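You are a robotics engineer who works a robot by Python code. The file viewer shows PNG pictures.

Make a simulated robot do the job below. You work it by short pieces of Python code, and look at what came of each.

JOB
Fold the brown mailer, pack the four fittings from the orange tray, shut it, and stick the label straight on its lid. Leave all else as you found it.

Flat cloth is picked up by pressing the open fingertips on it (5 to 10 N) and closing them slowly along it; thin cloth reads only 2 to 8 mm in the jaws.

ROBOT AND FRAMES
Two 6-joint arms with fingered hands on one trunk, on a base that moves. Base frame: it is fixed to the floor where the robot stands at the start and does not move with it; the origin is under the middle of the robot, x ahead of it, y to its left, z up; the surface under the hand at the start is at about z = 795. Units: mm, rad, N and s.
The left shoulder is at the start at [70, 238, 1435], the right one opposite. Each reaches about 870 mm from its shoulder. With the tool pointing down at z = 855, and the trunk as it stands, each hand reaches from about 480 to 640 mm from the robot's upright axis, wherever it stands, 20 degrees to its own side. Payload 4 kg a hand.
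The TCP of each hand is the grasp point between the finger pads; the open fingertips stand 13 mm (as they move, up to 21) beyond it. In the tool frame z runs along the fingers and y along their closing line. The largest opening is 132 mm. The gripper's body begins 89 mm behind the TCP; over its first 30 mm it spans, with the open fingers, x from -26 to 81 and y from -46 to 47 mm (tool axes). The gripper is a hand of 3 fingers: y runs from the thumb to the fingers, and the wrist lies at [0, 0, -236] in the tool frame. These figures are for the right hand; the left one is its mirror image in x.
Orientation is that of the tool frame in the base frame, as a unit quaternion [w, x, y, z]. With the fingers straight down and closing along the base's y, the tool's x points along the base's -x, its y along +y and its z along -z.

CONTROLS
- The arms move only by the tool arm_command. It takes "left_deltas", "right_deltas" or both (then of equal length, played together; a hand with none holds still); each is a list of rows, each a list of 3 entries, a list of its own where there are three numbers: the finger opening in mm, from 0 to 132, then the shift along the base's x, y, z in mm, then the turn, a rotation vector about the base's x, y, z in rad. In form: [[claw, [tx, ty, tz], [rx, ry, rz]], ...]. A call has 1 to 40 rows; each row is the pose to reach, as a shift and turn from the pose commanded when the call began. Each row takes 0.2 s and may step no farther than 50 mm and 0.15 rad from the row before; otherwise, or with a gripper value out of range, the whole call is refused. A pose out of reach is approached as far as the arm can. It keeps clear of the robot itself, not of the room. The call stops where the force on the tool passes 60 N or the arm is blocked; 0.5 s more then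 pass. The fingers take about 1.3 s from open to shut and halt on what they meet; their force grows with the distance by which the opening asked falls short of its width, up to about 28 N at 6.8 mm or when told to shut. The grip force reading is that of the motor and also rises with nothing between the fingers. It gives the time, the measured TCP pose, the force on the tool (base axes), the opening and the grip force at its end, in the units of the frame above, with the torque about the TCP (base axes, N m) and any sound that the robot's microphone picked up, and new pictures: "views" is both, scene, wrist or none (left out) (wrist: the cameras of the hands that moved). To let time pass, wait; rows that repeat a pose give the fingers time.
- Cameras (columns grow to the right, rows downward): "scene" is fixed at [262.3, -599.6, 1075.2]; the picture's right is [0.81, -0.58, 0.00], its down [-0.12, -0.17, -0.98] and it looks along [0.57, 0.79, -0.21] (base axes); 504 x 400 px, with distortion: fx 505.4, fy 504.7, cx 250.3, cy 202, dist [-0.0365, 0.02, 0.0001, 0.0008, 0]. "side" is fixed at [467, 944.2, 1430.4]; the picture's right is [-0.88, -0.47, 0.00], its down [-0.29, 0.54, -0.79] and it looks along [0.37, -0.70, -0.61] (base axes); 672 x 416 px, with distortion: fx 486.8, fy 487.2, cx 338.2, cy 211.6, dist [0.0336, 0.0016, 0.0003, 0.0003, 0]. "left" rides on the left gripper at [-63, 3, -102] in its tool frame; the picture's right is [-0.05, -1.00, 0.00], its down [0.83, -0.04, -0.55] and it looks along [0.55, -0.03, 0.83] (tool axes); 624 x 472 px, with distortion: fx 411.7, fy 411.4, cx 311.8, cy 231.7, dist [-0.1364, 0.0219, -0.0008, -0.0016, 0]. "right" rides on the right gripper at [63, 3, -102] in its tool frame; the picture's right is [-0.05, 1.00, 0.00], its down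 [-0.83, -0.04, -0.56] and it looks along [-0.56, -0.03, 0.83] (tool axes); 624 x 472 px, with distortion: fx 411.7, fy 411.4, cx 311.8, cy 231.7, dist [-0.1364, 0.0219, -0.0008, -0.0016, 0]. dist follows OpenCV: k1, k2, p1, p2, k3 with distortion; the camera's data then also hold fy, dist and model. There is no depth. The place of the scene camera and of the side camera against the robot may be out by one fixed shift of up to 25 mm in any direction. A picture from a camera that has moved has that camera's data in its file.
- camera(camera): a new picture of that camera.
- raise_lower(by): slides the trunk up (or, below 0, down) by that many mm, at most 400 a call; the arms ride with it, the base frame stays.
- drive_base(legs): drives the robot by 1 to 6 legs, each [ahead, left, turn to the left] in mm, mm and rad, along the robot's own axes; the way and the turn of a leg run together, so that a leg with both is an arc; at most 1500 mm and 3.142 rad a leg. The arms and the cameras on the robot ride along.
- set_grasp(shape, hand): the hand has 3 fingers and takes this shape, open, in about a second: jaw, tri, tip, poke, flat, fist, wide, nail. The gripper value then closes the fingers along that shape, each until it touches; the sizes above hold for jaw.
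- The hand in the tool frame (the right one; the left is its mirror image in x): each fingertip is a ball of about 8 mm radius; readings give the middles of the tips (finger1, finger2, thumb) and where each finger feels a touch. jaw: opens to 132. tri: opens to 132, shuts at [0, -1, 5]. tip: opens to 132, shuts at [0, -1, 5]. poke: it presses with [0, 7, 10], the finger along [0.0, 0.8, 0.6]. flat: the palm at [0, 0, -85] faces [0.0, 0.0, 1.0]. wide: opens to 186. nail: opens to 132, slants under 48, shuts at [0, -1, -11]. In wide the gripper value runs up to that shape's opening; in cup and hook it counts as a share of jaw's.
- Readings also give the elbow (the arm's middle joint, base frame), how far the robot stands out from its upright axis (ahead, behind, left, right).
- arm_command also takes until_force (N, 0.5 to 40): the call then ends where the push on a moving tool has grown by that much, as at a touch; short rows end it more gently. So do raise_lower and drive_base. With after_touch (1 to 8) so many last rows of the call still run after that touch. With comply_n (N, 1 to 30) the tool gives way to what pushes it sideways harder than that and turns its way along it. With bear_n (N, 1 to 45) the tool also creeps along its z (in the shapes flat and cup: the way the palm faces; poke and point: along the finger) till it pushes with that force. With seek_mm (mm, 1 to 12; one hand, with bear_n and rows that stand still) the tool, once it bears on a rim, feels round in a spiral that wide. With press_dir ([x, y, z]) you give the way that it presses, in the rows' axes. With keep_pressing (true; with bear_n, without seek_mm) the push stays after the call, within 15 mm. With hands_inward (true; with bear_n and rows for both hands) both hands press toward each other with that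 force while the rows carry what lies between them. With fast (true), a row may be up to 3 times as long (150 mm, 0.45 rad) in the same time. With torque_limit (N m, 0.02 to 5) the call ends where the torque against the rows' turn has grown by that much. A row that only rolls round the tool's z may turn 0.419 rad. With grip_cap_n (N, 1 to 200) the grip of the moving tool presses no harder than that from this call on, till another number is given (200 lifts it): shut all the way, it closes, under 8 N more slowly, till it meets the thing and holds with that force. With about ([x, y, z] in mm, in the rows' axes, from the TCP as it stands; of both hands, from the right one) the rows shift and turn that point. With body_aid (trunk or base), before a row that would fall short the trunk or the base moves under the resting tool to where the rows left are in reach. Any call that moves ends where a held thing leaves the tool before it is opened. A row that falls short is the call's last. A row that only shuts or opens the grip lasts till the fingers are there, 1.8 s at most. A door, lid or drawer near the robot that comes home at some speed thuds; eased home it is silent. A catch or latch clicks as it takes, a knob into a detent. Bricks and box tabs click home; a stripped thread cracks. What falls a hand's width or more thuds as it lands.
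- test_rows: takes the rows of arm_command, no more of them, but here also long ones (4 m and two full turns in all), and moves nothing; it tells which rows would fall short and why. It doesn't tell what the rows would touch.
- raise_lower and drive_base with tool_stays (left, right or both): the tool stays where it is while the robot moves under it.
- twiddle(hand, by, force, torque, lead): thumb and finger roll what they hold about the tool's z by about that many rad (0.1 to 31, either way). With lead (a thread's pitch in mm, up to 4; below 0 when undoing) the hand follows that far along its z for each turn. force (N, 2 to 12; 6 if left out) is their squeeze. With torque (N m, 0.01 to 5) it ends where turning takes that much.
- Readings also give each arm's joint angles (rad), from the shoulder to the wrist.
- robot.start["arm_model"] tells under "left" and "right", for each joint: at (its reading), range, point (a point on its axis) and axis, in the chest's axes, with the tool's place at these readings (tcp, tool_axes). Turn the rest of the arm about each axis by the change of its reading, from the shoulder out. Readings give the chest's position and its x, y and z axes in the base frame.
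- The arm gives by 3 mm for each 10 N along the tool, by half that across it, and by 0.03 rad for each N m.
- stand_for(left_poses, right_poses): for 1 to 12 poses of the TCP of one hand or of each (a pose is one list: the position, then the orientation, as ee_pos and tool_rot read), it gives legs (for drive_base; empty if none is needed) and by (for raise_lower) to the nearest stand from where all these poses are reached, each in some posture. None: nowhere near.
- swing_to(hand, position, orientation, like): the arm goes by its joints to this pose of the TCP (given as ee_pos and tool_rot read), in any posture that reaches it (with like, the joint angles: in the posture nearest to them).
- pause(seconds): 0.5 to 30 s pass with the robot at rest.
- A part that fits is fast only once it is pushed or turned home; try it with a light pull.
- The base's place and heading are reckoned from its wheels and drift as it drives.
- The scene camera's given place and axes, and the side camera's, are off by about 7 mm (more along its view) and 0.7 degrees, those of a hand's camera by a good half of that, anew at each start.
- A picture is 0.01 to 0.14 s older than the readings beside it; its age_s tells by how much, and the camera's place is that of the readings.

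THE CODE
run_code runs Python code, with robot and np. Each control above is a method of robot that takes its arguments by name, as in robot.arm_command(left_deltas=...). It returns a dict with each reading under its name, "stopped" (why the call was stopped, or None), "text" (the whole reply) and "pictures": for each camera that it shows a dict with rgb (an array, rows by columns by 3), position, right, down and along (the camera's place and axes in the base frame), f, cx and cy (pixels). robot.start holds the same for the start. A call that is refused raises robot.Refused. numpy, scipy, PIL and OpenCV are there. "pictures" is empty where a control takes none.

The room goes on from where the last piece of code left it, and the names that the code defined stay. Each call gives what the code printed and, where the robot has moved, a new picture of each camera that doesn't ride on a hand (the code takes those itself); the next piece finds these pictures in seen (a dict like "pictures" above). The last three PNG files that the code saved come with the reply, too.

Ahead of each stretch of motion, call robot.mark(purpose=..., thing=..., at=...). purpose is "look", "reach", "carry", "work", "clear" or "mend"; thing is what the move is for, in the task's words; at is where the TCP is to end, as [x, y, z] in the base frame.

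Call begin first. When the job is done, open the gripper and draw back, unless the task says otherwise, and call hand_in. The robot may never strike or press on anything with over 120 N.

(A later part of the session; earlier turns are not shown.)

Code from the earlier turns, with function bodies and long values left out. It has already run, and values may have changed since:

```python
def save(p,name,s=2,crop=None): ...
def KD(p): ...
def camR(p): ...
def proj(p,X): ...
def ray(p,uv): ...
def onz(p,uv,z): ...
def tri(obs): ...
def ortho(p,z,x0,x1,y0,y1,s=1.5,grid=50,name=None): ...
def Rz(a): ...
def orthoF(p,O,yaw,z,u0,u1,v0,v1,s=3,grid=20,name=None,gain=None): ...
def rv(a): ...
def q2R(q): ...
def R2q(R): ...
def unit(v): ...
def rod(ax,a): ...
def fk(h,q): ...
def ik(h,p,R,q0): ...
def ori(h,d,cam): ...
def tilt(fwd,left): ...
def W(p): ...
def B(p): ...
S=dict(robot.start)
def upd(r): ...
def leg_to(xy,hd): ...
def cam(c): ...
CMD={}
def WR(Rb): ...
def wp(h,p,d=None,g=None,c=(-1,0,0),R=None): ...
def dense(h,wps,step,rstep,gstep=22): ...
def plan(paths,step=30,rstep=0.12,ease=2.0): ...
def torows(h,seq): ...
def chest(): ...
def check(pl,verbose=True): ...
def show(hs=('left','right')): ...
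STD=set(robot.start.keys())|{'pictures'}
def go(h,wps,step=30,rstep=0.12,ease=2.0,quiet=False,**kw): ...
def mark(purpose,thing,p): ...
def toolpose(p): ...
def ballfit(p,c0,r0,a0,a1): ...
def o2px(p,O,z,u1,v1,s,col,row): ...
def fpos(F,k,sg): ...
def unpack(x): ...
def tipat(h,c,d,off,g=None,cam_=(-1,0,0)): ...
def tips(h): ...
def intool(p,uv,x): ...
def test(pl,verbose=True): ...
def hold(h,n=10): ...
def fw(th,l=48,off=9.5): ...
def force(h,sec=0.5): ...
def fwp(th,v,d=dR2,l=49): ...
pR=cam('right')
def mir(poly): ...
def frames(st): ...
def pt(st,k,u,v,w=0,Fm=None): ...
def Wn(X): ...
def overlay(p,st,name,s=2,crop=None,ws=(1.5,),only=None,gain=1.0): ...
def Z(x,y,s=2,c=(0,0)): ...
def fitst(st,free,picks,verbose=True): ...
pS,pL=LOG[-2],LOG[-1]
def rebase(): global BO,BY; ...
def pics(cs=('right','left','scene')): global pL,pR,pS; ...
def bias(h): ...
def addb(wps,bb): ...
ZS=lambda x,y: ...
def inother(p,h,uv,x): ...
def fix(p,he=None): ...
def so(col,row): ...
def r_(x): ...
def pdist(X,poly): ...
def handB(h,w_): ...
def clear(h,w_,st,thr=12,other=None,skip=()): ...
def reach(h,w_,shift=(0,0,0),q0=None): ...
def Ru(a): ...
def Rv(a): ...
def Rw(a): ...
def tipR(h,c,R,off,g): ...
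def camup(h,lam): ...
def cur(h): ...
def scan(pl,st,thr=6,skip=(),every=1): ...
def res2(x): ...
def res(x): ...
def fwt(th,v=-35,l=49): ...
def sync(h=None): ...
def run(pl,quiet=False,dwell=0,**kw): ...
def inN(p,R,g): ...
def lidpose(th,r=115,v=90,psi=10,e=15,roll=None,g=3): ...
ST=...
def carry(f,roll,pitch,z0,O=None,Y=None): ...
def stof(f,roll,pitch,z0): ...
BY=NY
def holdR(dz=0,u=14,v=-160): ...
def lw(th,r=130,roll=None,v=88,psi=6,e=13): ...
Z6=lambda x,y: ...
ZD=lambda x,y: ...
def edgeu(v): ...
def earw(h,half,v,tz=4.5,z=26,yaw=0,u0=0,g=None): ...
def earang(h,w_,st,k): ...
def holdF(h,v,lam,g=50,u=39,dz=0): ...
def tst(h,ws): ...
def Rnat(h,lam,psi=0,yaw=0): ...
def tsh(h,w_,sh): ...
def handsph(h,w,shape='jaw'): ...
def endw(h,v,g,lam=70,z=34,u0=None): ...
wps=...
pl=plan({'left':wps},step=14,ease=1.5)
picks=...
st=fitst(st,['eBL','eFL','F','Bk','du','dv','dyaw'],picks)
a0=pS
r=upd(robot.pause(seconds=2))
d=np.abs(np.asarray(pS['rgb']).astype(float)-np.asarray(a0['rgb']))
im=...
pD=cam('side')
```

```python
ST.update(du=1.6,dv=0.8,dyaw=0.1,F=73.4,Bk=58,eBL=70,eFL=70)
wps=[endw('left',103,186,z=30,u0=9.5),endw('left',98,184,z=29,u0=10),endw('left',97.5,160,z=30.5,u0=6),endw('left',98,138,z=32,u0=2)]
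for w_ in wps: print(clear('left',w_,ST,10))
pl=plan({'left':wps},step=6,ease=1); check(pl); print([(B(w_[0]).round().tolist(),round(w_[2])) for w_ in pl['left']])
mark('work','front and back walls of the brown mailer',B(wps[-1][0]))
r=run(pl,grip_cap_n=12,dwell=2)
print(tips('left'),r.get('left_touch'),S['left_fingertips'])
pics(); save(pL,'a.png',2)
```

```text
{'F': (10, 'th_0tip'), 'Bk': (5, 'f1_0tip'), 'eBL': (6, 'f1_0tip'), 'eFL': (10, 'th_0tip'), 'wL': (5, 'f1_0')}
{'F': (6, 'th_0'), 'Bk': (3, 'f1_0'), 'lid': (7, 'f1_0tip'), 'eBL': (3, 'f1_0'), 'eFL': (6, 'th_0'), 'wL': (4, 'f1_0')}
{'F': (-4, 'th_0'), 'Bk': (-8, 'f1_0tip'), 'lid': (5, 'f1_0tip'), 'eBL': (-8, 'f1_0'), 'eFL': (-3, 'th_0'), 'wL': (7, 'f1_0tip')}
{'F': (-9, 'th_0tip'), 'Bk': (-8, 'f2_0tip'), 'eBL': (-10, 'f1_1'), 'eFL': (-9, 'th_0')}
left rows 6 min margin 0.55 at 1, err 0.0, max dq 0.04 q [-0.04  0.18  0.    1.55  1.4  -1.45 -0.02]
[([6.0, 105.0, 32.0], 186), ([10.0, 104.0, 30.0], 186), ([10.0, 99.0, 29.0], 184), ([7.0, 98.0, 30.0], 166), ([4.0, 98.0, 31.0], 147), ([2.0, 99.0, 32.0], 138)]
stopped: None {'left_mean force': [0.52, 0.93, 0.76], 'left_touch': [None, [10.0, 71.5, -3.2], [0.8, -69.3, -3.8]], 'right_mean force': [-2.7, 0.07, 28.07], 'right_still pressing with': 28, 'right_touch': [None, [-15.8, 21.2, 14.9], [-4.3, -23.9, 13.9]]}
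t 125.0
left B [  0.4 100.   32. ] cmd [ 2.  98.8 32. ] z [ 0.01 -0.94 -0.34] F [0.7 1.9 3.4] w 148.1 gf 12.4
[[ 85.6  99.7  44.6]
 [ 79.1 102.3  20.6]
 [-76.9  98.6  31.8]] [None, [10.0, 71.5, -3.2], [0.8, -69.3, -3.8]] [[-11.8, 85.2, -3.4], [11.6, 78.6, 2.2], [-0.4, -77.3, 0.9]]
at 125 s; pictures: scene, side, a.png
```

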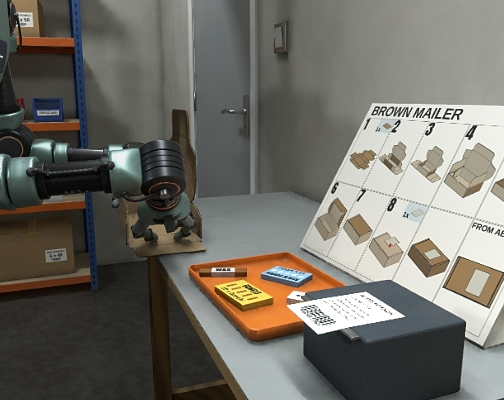

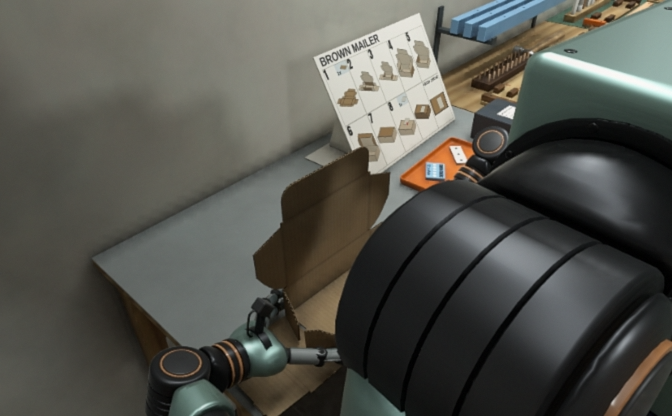

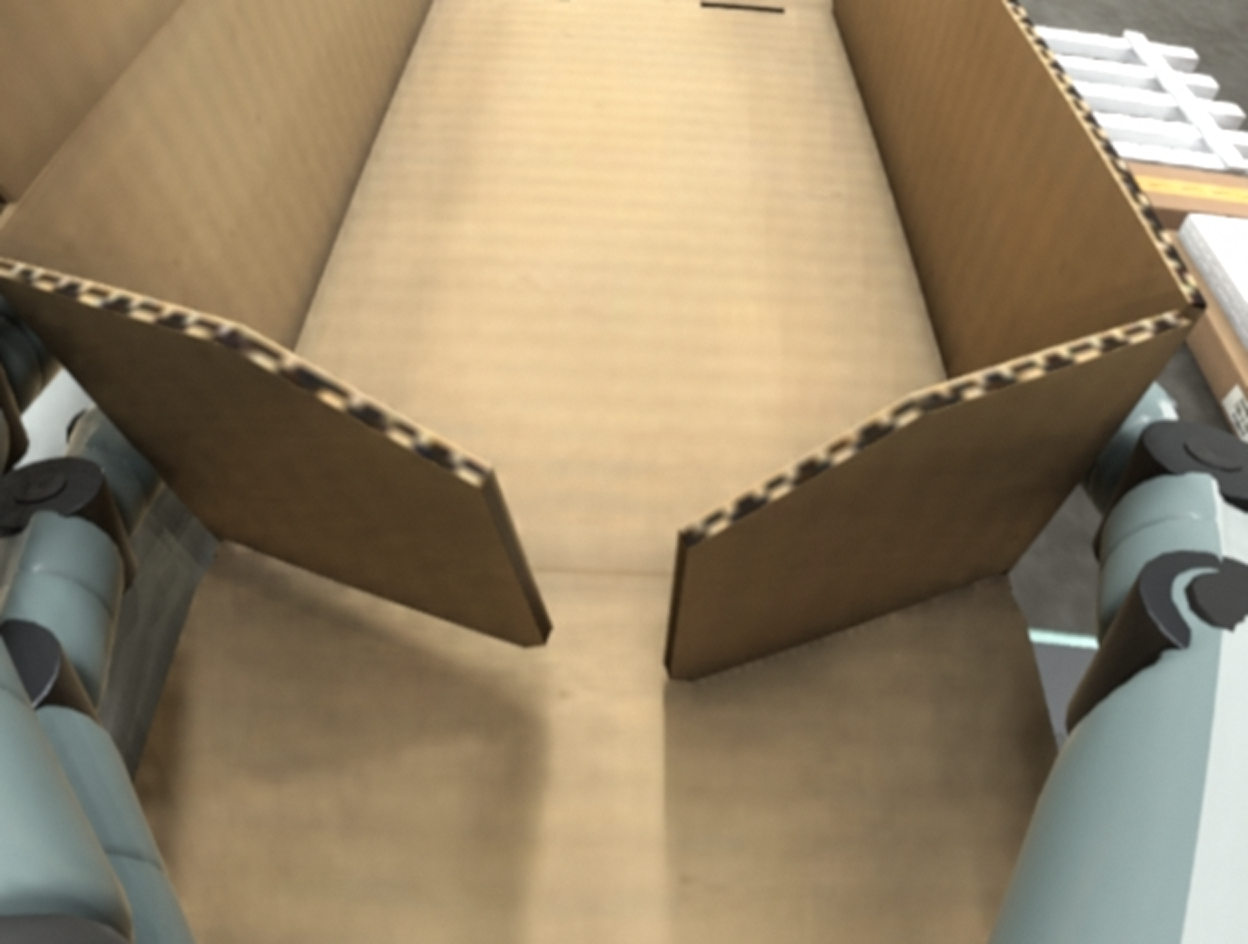

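```python
r=upd(robot.pause(seconds=0.5)); show(); print(tips('left'),r.get('left_touch'),r['left_fingertips'],Rz(BY).T@r['left_mean force'])
pics()
picks=[(pL,'eBL',(111.4,167.3,-1.5),Z(483,486)),(pL,'eBL',(73,167.3,-1.5),Z(545,644)),(pL,'eBL',(111.4,167.3,1.5),Z(495,468)),(pL,'eBL',(69,105.5,-1.5),Z(222,541)),(pL,'eBL',(124.5,141,1.5),Z(240,326)),
(pL,'eFL',(-111.4,167.3,-1.5),Z(686,548)),(pL,'eFL',(-73,167.3,-1.5),Z(672,678)),(pL,'eFL',(-124.5,141,-1.5),Z(922,410)),(pL,'eFL',(-69,105.5,-1.5),Z(1006,573)),(pL,'F',(-128.8,105.5,-1.5),Z(1206,304)),
(pL,'floor',(-21.3,-99.3,1.5),Z(701,8)),(pL,'floor',(-49,-99.3,1.5),Z(784,13)),(pL,'floor',((-60,109,1.5),(60,109,1.5)),Z(600,572))
]
st=dict(ST); st.update(F=90,Bk=85)
st=fitst(st,['eBL','eFL','F','Bk','du','dv','dyaw'],picks)
overlay(pL,st,'a.png',2,ws=(-1.5,))
overlay(pS,st,'b.png',4,crop=(80,90,280,290),only=['floor','F','Bk','lid','flap','wL','wR'],ws=(1.5,))
overlay(pR,st,'c.png',2,ws=(1.5,))
```

```text
left B [-0.4 99.4 32.4] cmd [ 0.3 99.3 31.3] z [ 0.01 -0.94 -0.34] F [0.6 2.9 2.1] w 126.8 gf 2.7
right B [  -0.7 -161.    20.1] cmd [   0.  -157.8   15.1] z [ 0.11  0.77 -0.63] F [-2.3 -1.6 28. ] w 26.4 gf 0.1
[[ 74.3  91.5  42.9]
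 [ 72.1 100.   20.6]
 [-75.7  95.9  31.2]] [None, [11.6, 67.0, 0.7], [0.6, -67.4, -5.1]] [[-12.4, 74.7, 4.3], [11.4, 72.5, 3.9], [-0.2, -75.3, 3.2]] [-0.70610917  3.70247348  2.56      ]
{'eBL': 70.4, 'eFL': 70.7, 'F': 93.2, 'Bk': 83.1, 'du': 0.3, 'dv': 0.8, 'dyaw': -0.0} res [ 0.2  1.1 -0.1  2.2  0.9 -1.6 -4.6 -0.5 -0.8 -1.8 -0.7 -0.9  0.1  0.7
  2.7  0.1  3.9 -0.3 -3.  -0.2 -0.1  0.3  0.3  0.9  0.6]
at 126 s; pictures: scene, side, a.png, b.png, c.png
```

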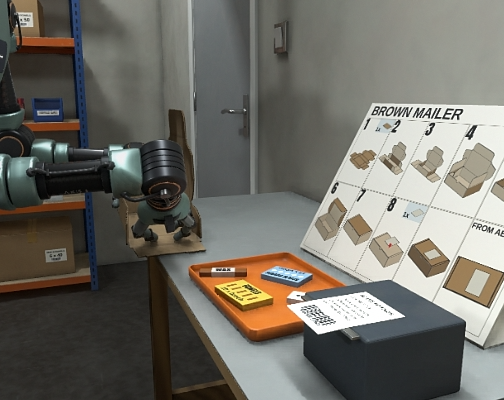

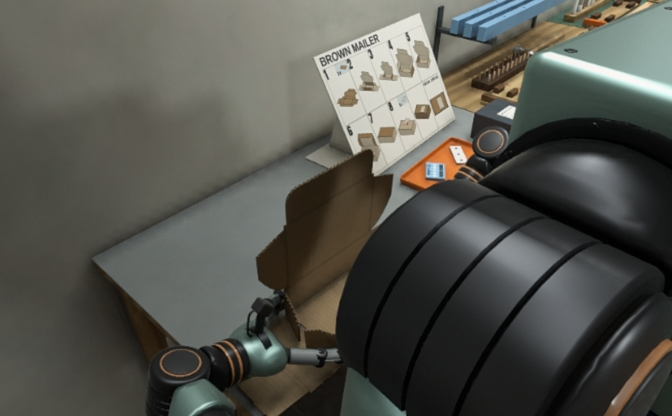

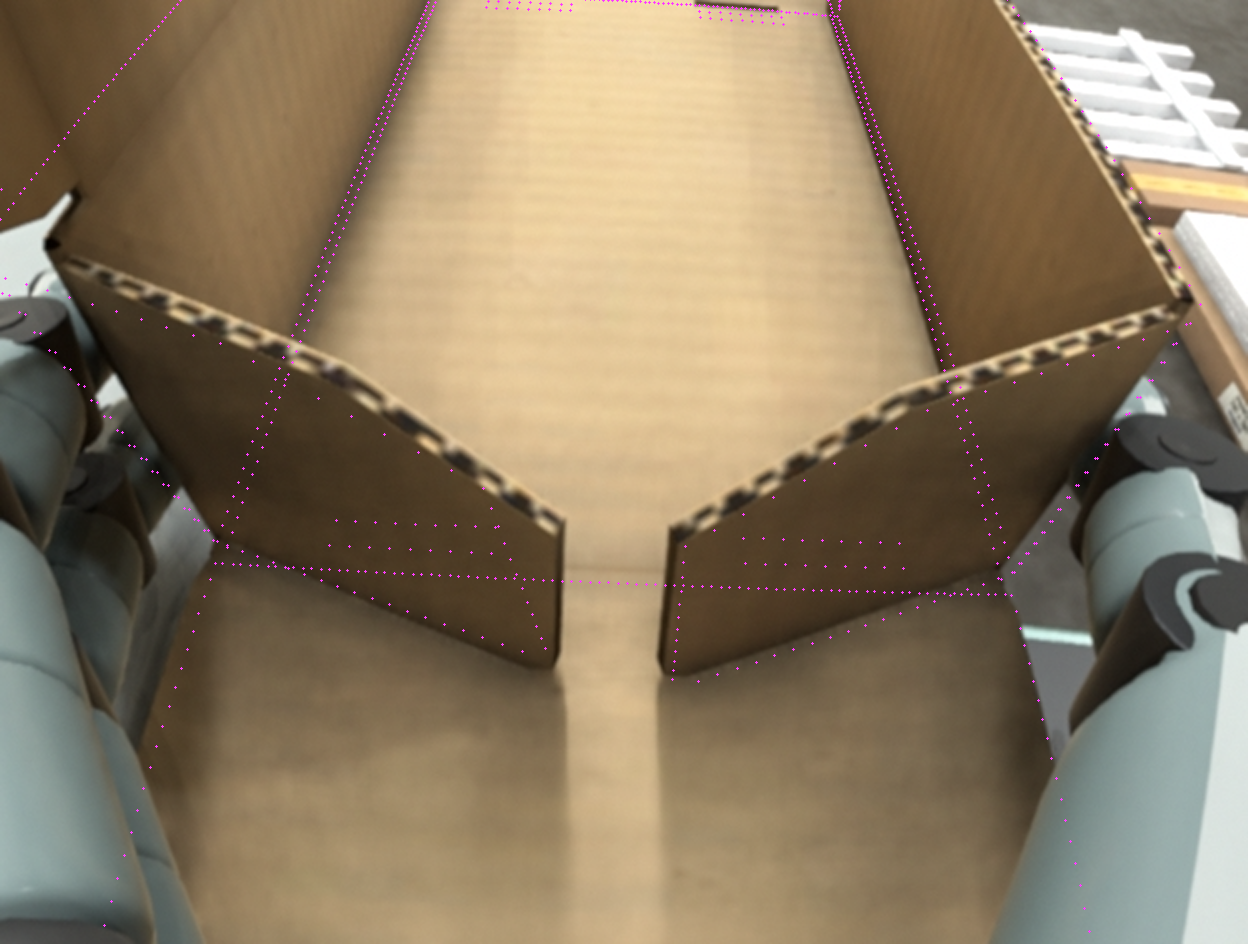

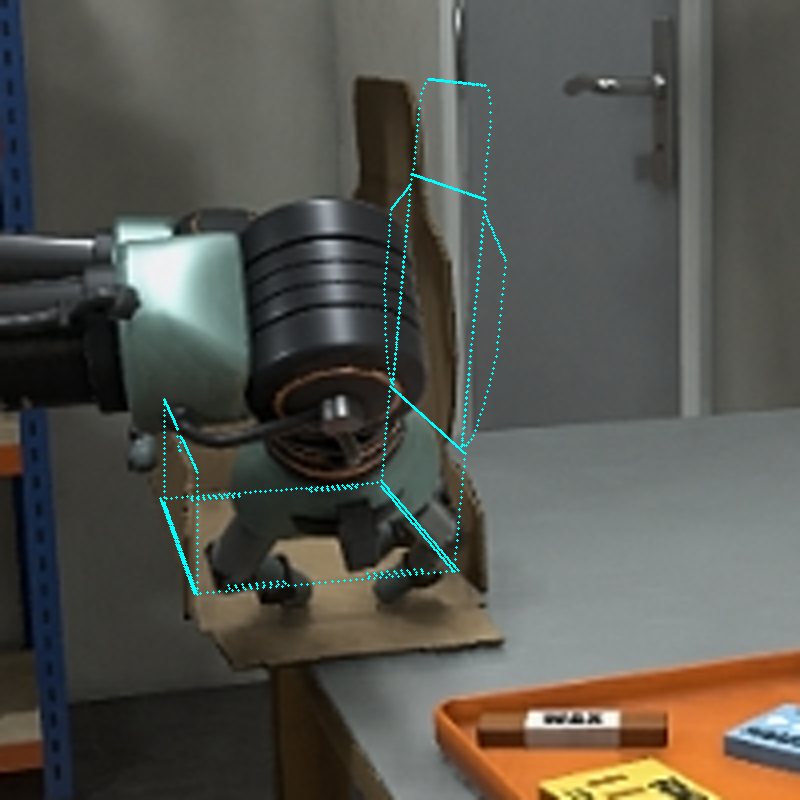

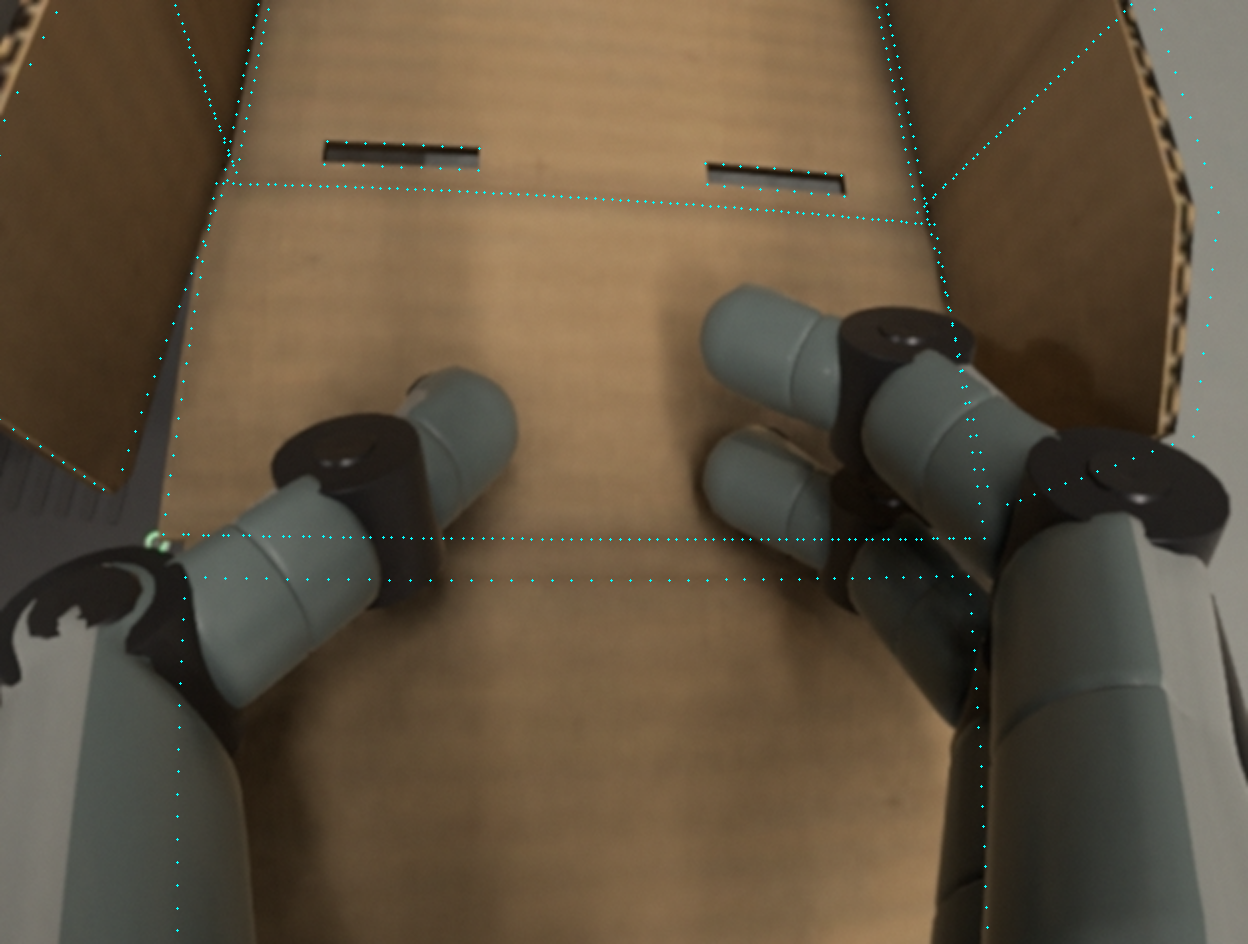

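```python
picks=[(pL,'eBL',(111.4,167.3,1.5),Z(565,521)),(pL,'eBL',(73,167.3,-1.5),Z(553,667)),(pL,'eBL',(69,105.5,-1.5),Z(216,537)),(pL,'Bk',(128.8,105.5,-1.5),Z(45,243)),
(pL,'eFL',(-111.4,167.3,1.5),Z(670,526)),(pL,'eFL',(-73,167.3,-1.5),Z(666,673)),(pL,'eFL',(-124.5,141,-1.5),Z(908,405)),(pL,'eFL',(-69,105.5,-1.5),Z(1002,566)),(pL,'F',(-128.8,105.5,-1.5),Z(1195,297)),
(pL,'floor',(-21.3,-99.3,1.5),Z(694,6)),(pL,'floor',((-60,109,1.5),(60,109,1.5)),Z(610,567)),
(pR,'floor',(-21.3,-99.3,1.5),Z(480,148)),(pR,'floor',(-49,-99.3,1.5),Z(324,141)),(pR,'floor',(21.3,-99.3,1.5),Z(707,162)),(pR,'floor',(49,-99.3,1.5),Z(843,174)),
(pR,'eFR',(-73,-167.3,1.5),Z(106,490)),(pR,'eBR',(111.4,-167.3,1.5),Z(1160,430)),(pR,'eBR',(124.5,-141,1.5),Z(1175,205))]
st=dict(ST); st.update(F=93,Bk=93,eBR=-10)
st=fitst(st,['eBL','eFL','eFR','eBR','F','Bk','du','dv','dyaw'],picks)
overlay(pL,st,'a.png',2,ws=(1.5,))
overlay(pS,st,'b.png',4,crop=(80,90,280,290),only=['floor','F','Bk','lid','flap','wL','wR'],ws=(1.5,))
for v,g in [(138,40),(120,40),(100,40),(90,44),(85,44),(80,44)]:
    w_=earw('right',24,-v,yaw=-3,u0=st['du']+1,g=g); print(v,earang('right',w_,st,'eBR'),earang('right',w_,st,'eFR'),{k:x for k,x in clear('right',w_,st,12,cur('left')).items() if k[0]!='e'})
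```

```text
{'eBL': 69.6, 'eFL': 71.4, 'eFR': -9.9, 'eBR': -4.3, 'F': 93.9, 'Bk': 91.8, 'du': 0.6, 'dv': 0.4, 'dyaw': 0.0} res [-0.1 -1.7 -0.   4.3 -0.8  0.3 -0.   1.1 -1.9 -3.5  1.3  0.4  3.3  0.7
  5.   2.  -2.   1.7  2.9  0.9  2.1  0.4  0.9  2.2  1.2 -0.2  1.3 -0.1
  1.3 -0.1  0.9  0.7  2.8 -1.7 -0.1]
138 (np.float64(63.0), 'f1_0tip', 45, 36) (np.float64(62.0), 'th_0tip', 48, 27) {'oR': (5, 'f2_0tip'), 'table': (8, 'f2_0tip')}
120 (np.float64(88.0), 'f1_0tip', 36, 36) (np.float64(85.0), 'th_0tip', 38, 27) {'oR': (5, 'f2_0tip'), 'table': (8, 'f2_0tip')}
100 (np.float64(120.0), 'f1_0tip', 36, 36) (np.float64(115.0), 'th_0tip', 37, 27) {'floor': (5, 'f2_0tip'), 'oR': (5, 'f2_0tip'), 'table': (8, 'f2_0tip')}
90 (np.float64(134.0), 'f1_0tip', 38, 36) (np.float64(130.0), 'th_0tip', 38, 27) {'floor': (5, 'f2_0tip'), 'Bk': (11, 'f1_1'), 'wR': (11, 'f1_2'), 'oR': (9, 'f2_0tip'), 'table': (8, 'f2_0tip')}
85 (np.float64(139.0), 'f1_0tip', 41, 36) (np.float64(135.0), 'th_0tip', 40, 27) {'floor': (5, 'f2_0tip'), 'Bk': (10, 'f1_1'), 'wR': (8, 'f1_2'), 'oR': (11, 'f2_0'), 'table': (8, 'f2_0tip')}
80 (np.float64(144.0), 'f1_1', 23, 46) (np.float64(140.0), 'th_0tip', 43, 27) {'floor': (5, 'f2_0tip'), 'F': (9, 'th_2'), 'Bk': (9, 'f1_1'), 'wR': (7, 'f1_2'), 'table': (8, 'f2_0tip')}
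at 126 s; pictures: a.png, b.png
```

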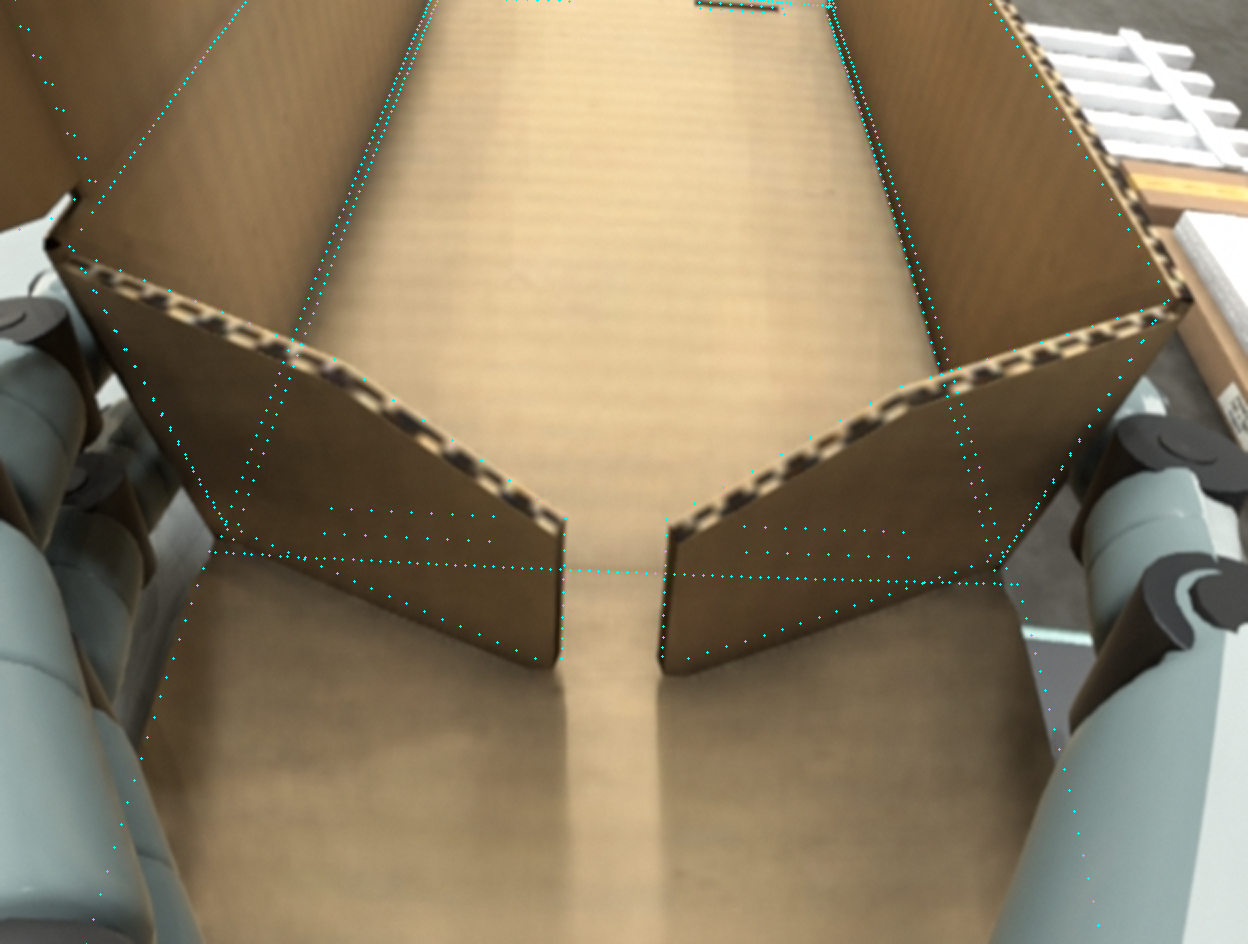

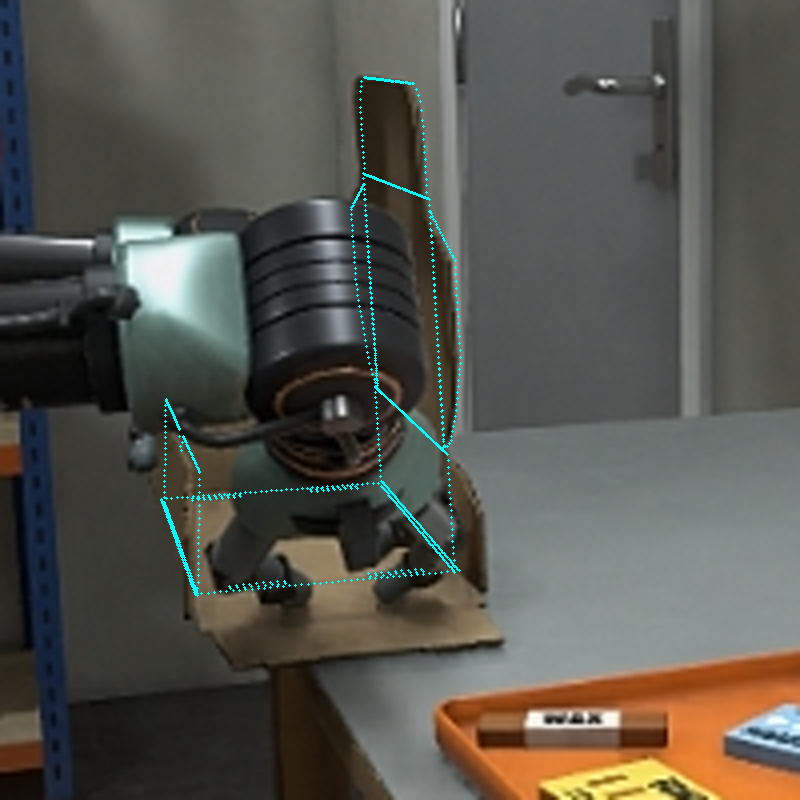

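```python
ST.update(st)
mark('work','hold the brown mailer',B(S['left_ee_pos']))
CMD['left'][2]=122
r=upd(robot.arm_command(left_deltas=[[122,[0,0,0],[0,0,0]]]*3,bear_n=8,press_dir=[0,0,-1],keep_pressing=True,grip_cap_n=14)); sync('left')
print({k:v for k,v in r.items() if k not in STD and 'joints allow' not in k},r['stopped']); show(); print(tips('left'))
pics(); overlay(pL,ST,'a.png',2,ws=(1.5,))
```

```text
{'left_mean force': [-0.21, 2.31, 7.13], 'left_still pressing with': 8, 'left_touch': [[-11.8, 65.4, -8.1], [11.6, 67.7, 1.3], [0.1, -68.0, -4.4]], 'right_mean force': [-1.7, -0.34, 27.01], 'right_still pressing with': 28, 'right_touch': [None, [-16.4, 21.1, 15.0], [-4.7, -25.2, 14.5]]} None
left B [ 0.4 99.8 30.4] cmd [ 0.5 99.  29.3] z [ 0.01 -0.94 -0.34] F [-0.8  1.9  6.2] w 124.8 gf 11.2
right B [  -0.4 -161.1   20.3] cmd [   0.  -157.8   15.1] z [ 0.11  0.77 -0.63] F [-1.  -0.9 26.9] w 25.8 gf 0.0
[[ 73.2  91.8  40.1]
 [ 72.2 100.   19. ]
 [-73.1  96.   28.2]]
at 127 s; pictures: scene, side, a.png
```

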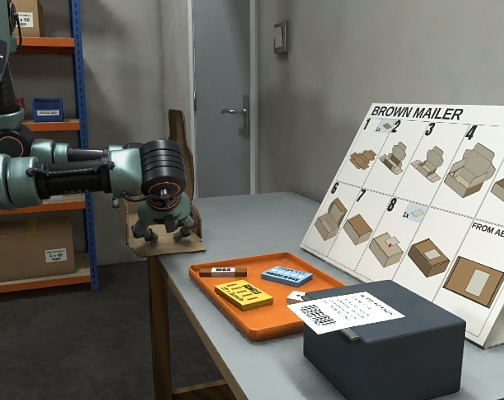

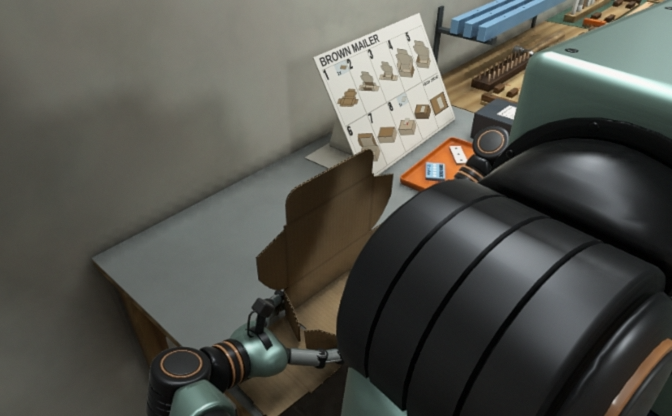

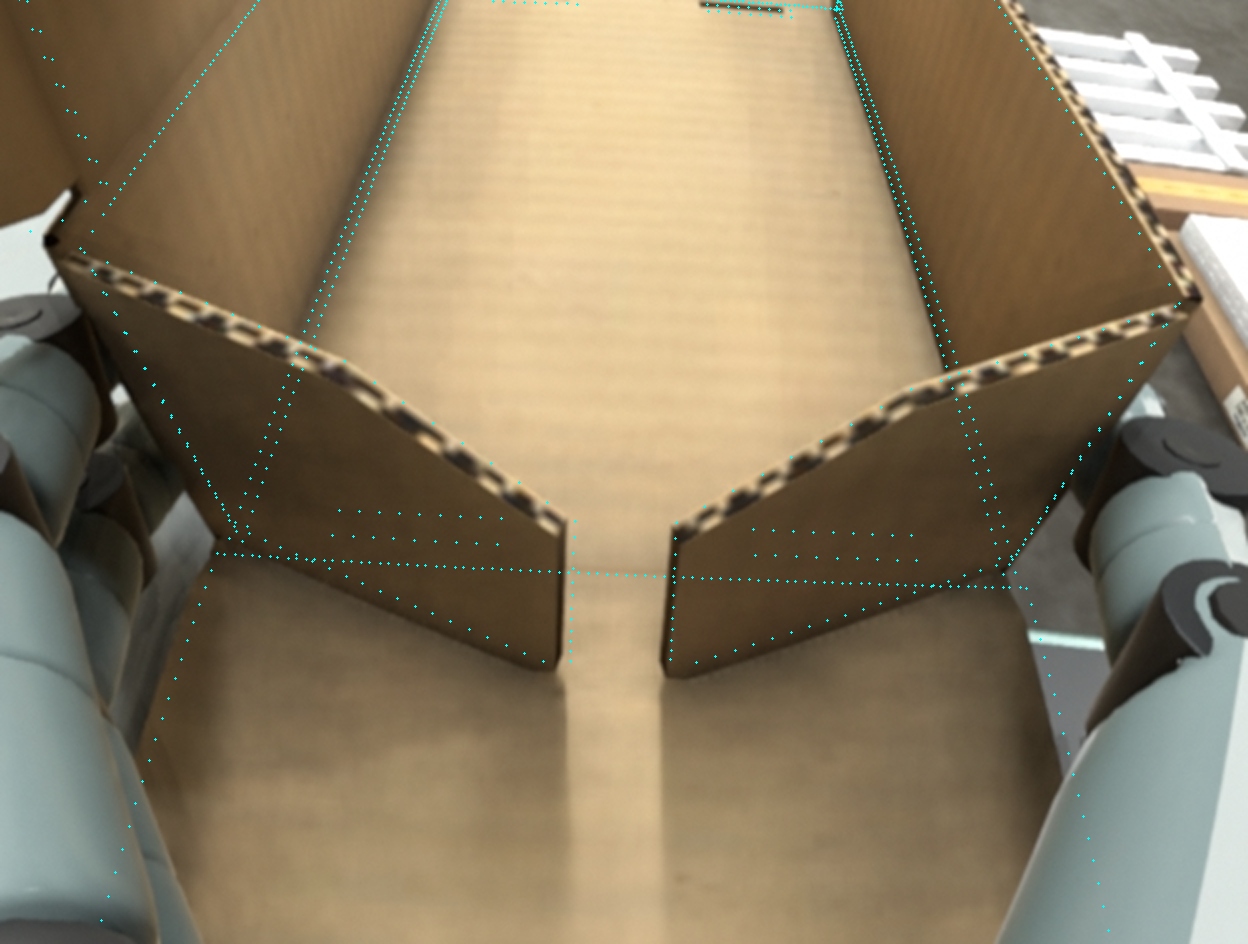

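```python
ST.update(du=1.0)
p0=B(CMD['right'][0]); 
wps=[(W(p0+[0,-3,14]),CMD['right'][1],30),earw('right',24,-178,z=29,u0=0,g=80),earw('right',24,-192,z=29,u0=-1,g=125)]
pl=plan({'right':wps},step=14,ease=1); check(pl); scan(pl,ST,8)
mark('reach','right ears of the brown mailer',B(wps[-1][0]))
r=run(pl)
r=upd(robot.set_grasp(shape='wide',hand='right')); CMD['right'][2]=186; sync('right'); print(r['stopped'],r['right_fingertips'],r.get('left_still pressing with'))
wps=[earw('right',24,-150,z=27,u0=-1.5,g=186),earw('right',24,-147,z=26,u0=-1,g=140),earw('right',24,-142,z=26,u0=0,g=80)]
pl=plan({'right':wps},step=16,ease=1); check(pl)
for i,w_ in enumerate(pl['right']): print(i,B(w_[0]).round(),round(w_[2]),clear('right',w_,ST,8))
```

```text
right rows 7 min margin 0.27 at 6, err 0.0, max dq 0.11 q [ 0.22  0.41  0.    1.29  1.4  -1.73 -0.15]
right clear: {'oR': (4, 'th_0tip', 0), 'tR': (7, 'f2_0tip', 0), 'table': (7, 'th_0tip', 0), 'iR': (8, 'f2_0tip', 4)}
stopped: None {'left_still pressing with': 8, 'left_touch': [[-12.2, 64.5, -9.3], [12.3, 66.1, 0.8], [0.5, -67.4, -4.8]]}
t 129.5
right B [  -2.2 -200.    23.7] cmd [  -1.  -195.8   31.4] z [-0.01  0.84 -0.54] F [-0.2  0.4  0. ] w 120.8 gf 0.0
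None [[11.6, 101.9, -12.7], [-11.9, 101.0, -12.0], [-0.1, -100.5, -15.4]] 8
right rows 9 min margin 0.28 at 0, err 0.0, max dq 0.05 q [ 0.18  0.31  0.    1.39  1.31 -1.71 -0.08]
0 [  -2. -188.   25.] 186 {}
1 [  -2. -169.   28.] 186 {}
2 [  -2. -156.   29.] 186 {}
3 [  -1. -153.   29.] 175 {'eBR': (7, 'f1_1'), 'eFR': (7, 'th_1')}
4 [  -1. -152.   29.] 154 {'eBR': (-2, 'f1_1'), 'eFR': (-4, 'th_0')}
5 [  -1. -150.   28.] 133 {'eBR': (-10, 'f1_1'), 'eFR': (-9, 'th_0'), 'oR': (6, 'f2_0tip')}
6 [  -1. -149.   28.] 112 {'eBR': (-4, 'f1_1'), 'eFR': (-5, 'th_0tip'), 'oR': (5, 'f2_0tip'), 'table': (8, 'f2_0tip')}
7 [  -0. -147.   28.] 91 {'eBR': (2, 'f1_1'), 'eFR': (6, 'th_0tip'), 'oR': (5, 'f2_0tip'), 'table': (8, 'f2_0tip')}
8 [   0. -146.   28.] 80 {'eBR': (5, 'f1_1'), 'oR': (5, 'f2_0tip'), 'table': (8, 'f2_0tip')}
at 130 s; pictures: scene, side
```

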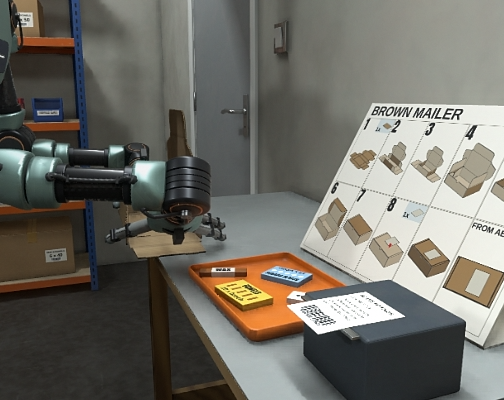

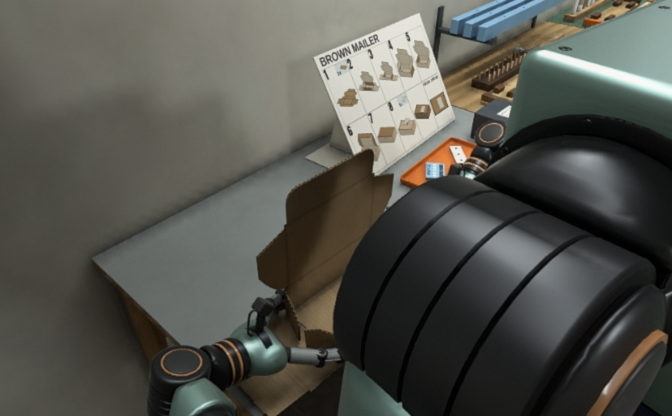

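```python
mark('work','right ears of the brown mailer',B(wps[-1][0]))
r=run(pl,dwell=3)
print(tips('right'),r.get('right_touch'))
pics(); save(pR,'a.png',2)
```

```text
stopped: None {'left_mean force': [0.66, 2.61, 8.63], 'left_still pressing with': 8, 'left_touch': [[-12.2, 65.2, -9.9], [12.8, 66.2, 1.0], [0.2, -67.8, -5.6]], 'right_mean force': [-0.13, -1.24, -0.15], 'right_touch': [[16.6, 38.3, 14.4], None, [3.5, -35.5, 8.0]]}
t 133.6
right B [  -0.3 -145.8   27.6] cmd [   0.  -145.8   28.4] z [-0.    0.85 -0.53] F [ 0.5 -1.9 -0.1] w 57.9 gf 4.9
[[  37.4 -134.9   34.7]
 [  29.1 -147.4   14.8]
 [ -40.9 -143.6   24.8]] [[16.6, 38.3, 14.4], None, [3.5, -35.5, 8.0]]
at 134 s; pictures: scene, side, a.png
```

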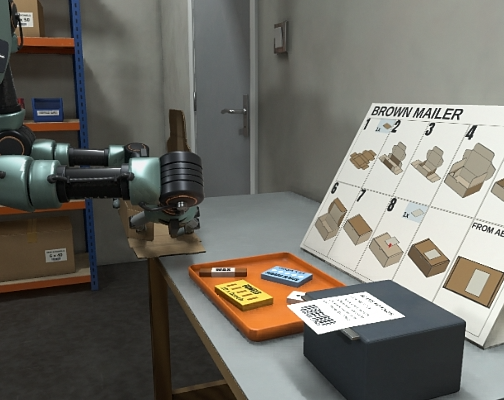

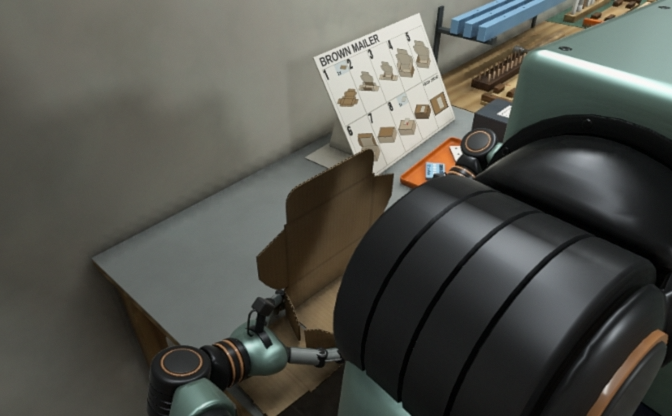

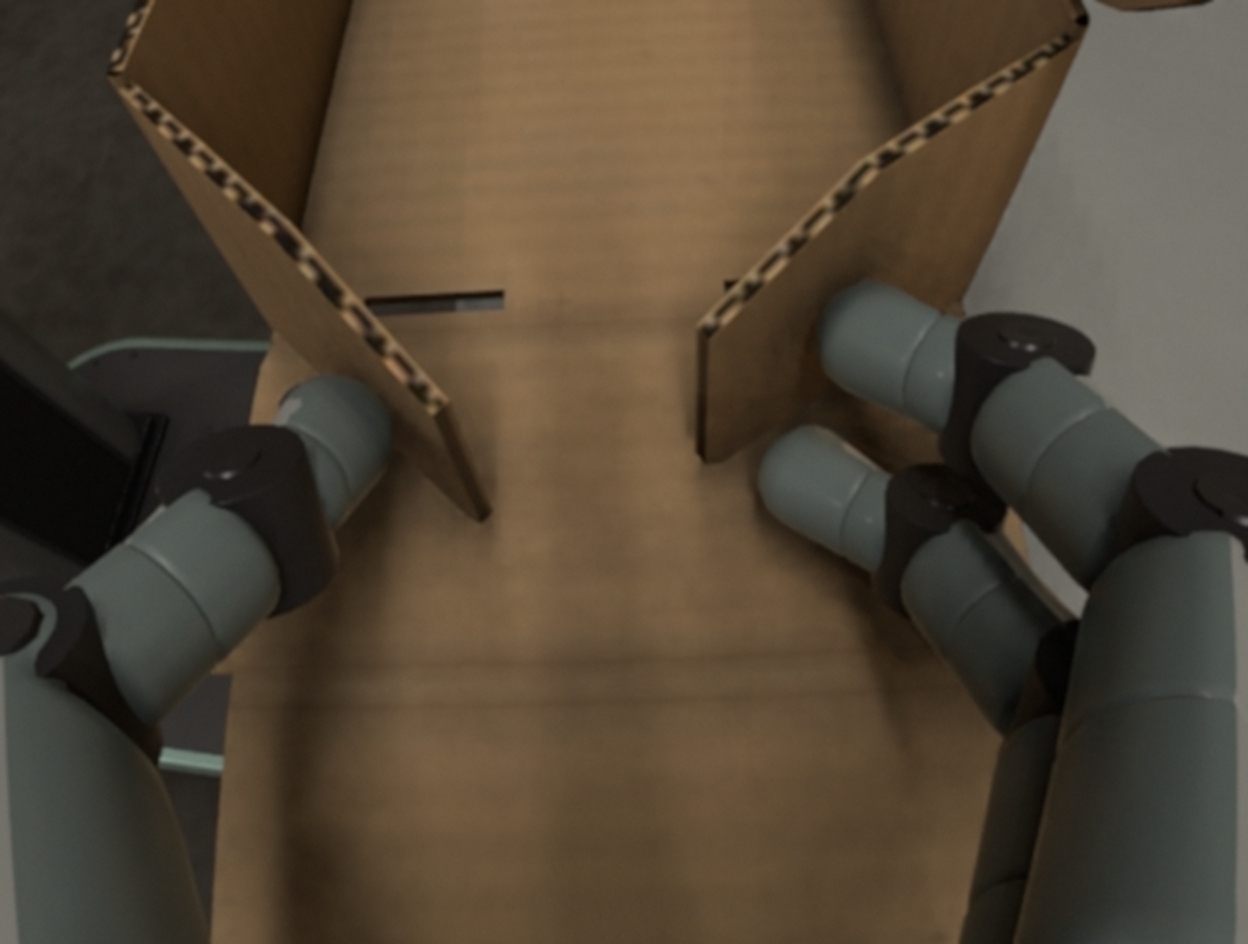

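```python
picks=[(pR,'floor',(-21.3,-99.3,1.5),Z(504,290)),(pR,'floor',(-21.3,-104.3,1.5),Z(503,309)),(pR,'floor',(21.3,-99.3,1.5),Z(724,281)),
(pR,'eFR',(-73,-167.3,-1.5),Z(481,521)),(pR,'eFR',(-111.4,-167.3,1.5),Z(448,402)),(pR,'eBR',(111.4,-167.3,1.5),Z(697,322)),(pR,'eBR',(124.5,-141,1.5),Z(858,160)),(pR,'eBR',(73,-167.3,-1.5),Z(708,462)),
(pR,'F',(-128.8,-105.5,-1.5),Z(107,72)),(pR,'Bk',(128.8,-105.5,-1.5),Z(1090,20)),(pR,'oR',(-67.7,-172.2,1.5),Z(213,673)),(pR,'oR',((-60,-172.2,1.5),(60,-172.2,1.5)),Z(800,652))]
st=fitst(dict(ST,eFR=45,eBR=55),['eFR','eBR','F','Bk','du','dv','dyaw'],picks)
for v,g in [(130,56),(110,56),(100,56),(95,56),(92,56),(89,56),(86,56)]:
    w_=earw('right',24,-v,yaw=-3,u0=st['du'],g=g); print(v,earang('right',w_,st,'eBR'),earang('right',w_,st,'eFR'),{k:x for k,x in clear('right',w_,st,12,cur('left')).items() if k[0]!='e'})
```

```text
{'eFR': 46.1, 'eBR': 57.5, 'F': 91.8, 'Bk': 91.8, 'du': -0.6, 'dv': 0.3, 'dyaw': 0.2} res [ 0.2 -0.1  0.2  0.9 -1.1 -1.   0.3  1.3 -0.4 -1.3 -0.3  0.3  4.7 -1.1
 -1.1  0.5  0.9  7.2 -2.9  5.4  1.8 -2.  -0.2]
130 (np.float64(70.0), 'f1_0tip', 35, 36) (np.float64(68.0), 'th_0tip', 35, 26) {'oR': (5, 'f2_0tip'), 'table': (8, 'f2_0tip')}
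110 (np.float64(107.0), 'f1_0tip', 28, 36) (np.float64(105.0), 'th_0tip', 27, 26) {'floor': (8, 'f2_0tip'), 'oR': (5, 'f2_0tip'), 'table': (8, 'f2_0tip')}
100 (np.float64(125.0), 'f1_0tip', 29, 36) (np.float64(124.0), 'th_0tip', 28, 26) {'floor': (5, 'f2_0tip'), 'Bk': (11, 'f1_1'), 'oR': (5, 'f2_0tip'), 'table': (8, 'f2_0tip')}
95 (np.float64(133.0), 'f1_0tip', 31, 36) (np.float64(132.0), 'th_0tip', 30, 26) {'floor': (5, 'f2_0tip'), 'Bk': (9, 'f1_1'), 'oR': (6, 'f2_0tip'), 'table': (8, 'f2_0tip')}
92 (np.float64(137.0), 'f1_0tip', 33, 36) (np.float64(136.0), 'th_0tip', 31, 26) {'floor': (5, 'f2_0tip'), 'Bk': (9, 'f1_1'), 'oR': (7, 'f2_0tip'), 'table': (8, 'f2_0tip')}
89 (np.float64(140.0), 'f1_0tip', 34, 36) (np.float64(139.0), 'th_0tip', 33, 26) {'floor': (5, 'f2_0tip'), 'Bk': (9, 'f1_1'), 'wR': (10, 'f1_2'), 'oR': (9, 'f2_0tip'), 'table': (8, 'f2_0tip')}
86 (np.float64(143.0), 'f1_0tip', 36, 36) (np.float64(142.0), 'th_0tip', 35, 26) {'floor': (5, 'f2_0tip'), 'F': (11, 'th_1'), 'Bk': (9, 'f1_1'), 'wR': (9, 'f1_2'), 'oR': (11, 'f2_0'), 'table': (8, 'f2_0tip')}
at 134 s; pictures: none, as the robot has not moved
```

```python
ST.update(du=0.2,dv=0.3,dyaw=0.15,F=92.5,Bk=91.8)
wps=[earw('right',24,-128,yaw=-2,u0=0,g=56),earw('right',24,-91.5,yaw=-3,u0=0,g=56)]
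CMD['right'][2]=56
pl=plan({'right':wps},step=12,ease=1); check(pl)
mark('work','right ears of the brown mailer',B(wps[-1][0]))
r=run(pl,until_force=12)
print(tips('right'),r.get('right_touch'))
pics(); save(pR,'a.png',2)
```

```text
right rows 6 min margin 0.31 at 0, err 0.0, max dq 0.04 q [ 0.11  0.21  0.    1.5   1.22 -1.65  0.  ]
stopped: stopped in row 5 (right hand): the force on the tool changed by as much as was asked; the commanded pose now lies on the row's line, as far along as the tool got {'left_still pressing with': 8, 'left_touch': [[-11.8, 65.0, -11.7], [11.3, 65.8, 0.9], [0.1, -68.2, -6.2]], 'right_touch': [[15.6, 34.6, 13.4], None, [4.9, -39.4, 13.8]], 'stopped in row 5 (right hand)': "the force on the tool changed by as much as was asked; the commanded pose now lies on the row's line, as far along as the tool got"}
t 135.7
right B [   1.1 -123.8   29.9] cmd [ -0.2 -95.3  28.4] z [ 0.04  0.85 -0.53] F [-0.2 -4.7  1.2] w 52.9 gf 1.0
[[  35.4 -114.4   37.5]
 [  35.4 -126.9   16.9]
 [ -34.  -118.4   28.1]] [[15.6, 34.6, 13.4], None, [4.9, -39.4, 13.8]]
at 136 s; pictures: scene, side, a.png
```

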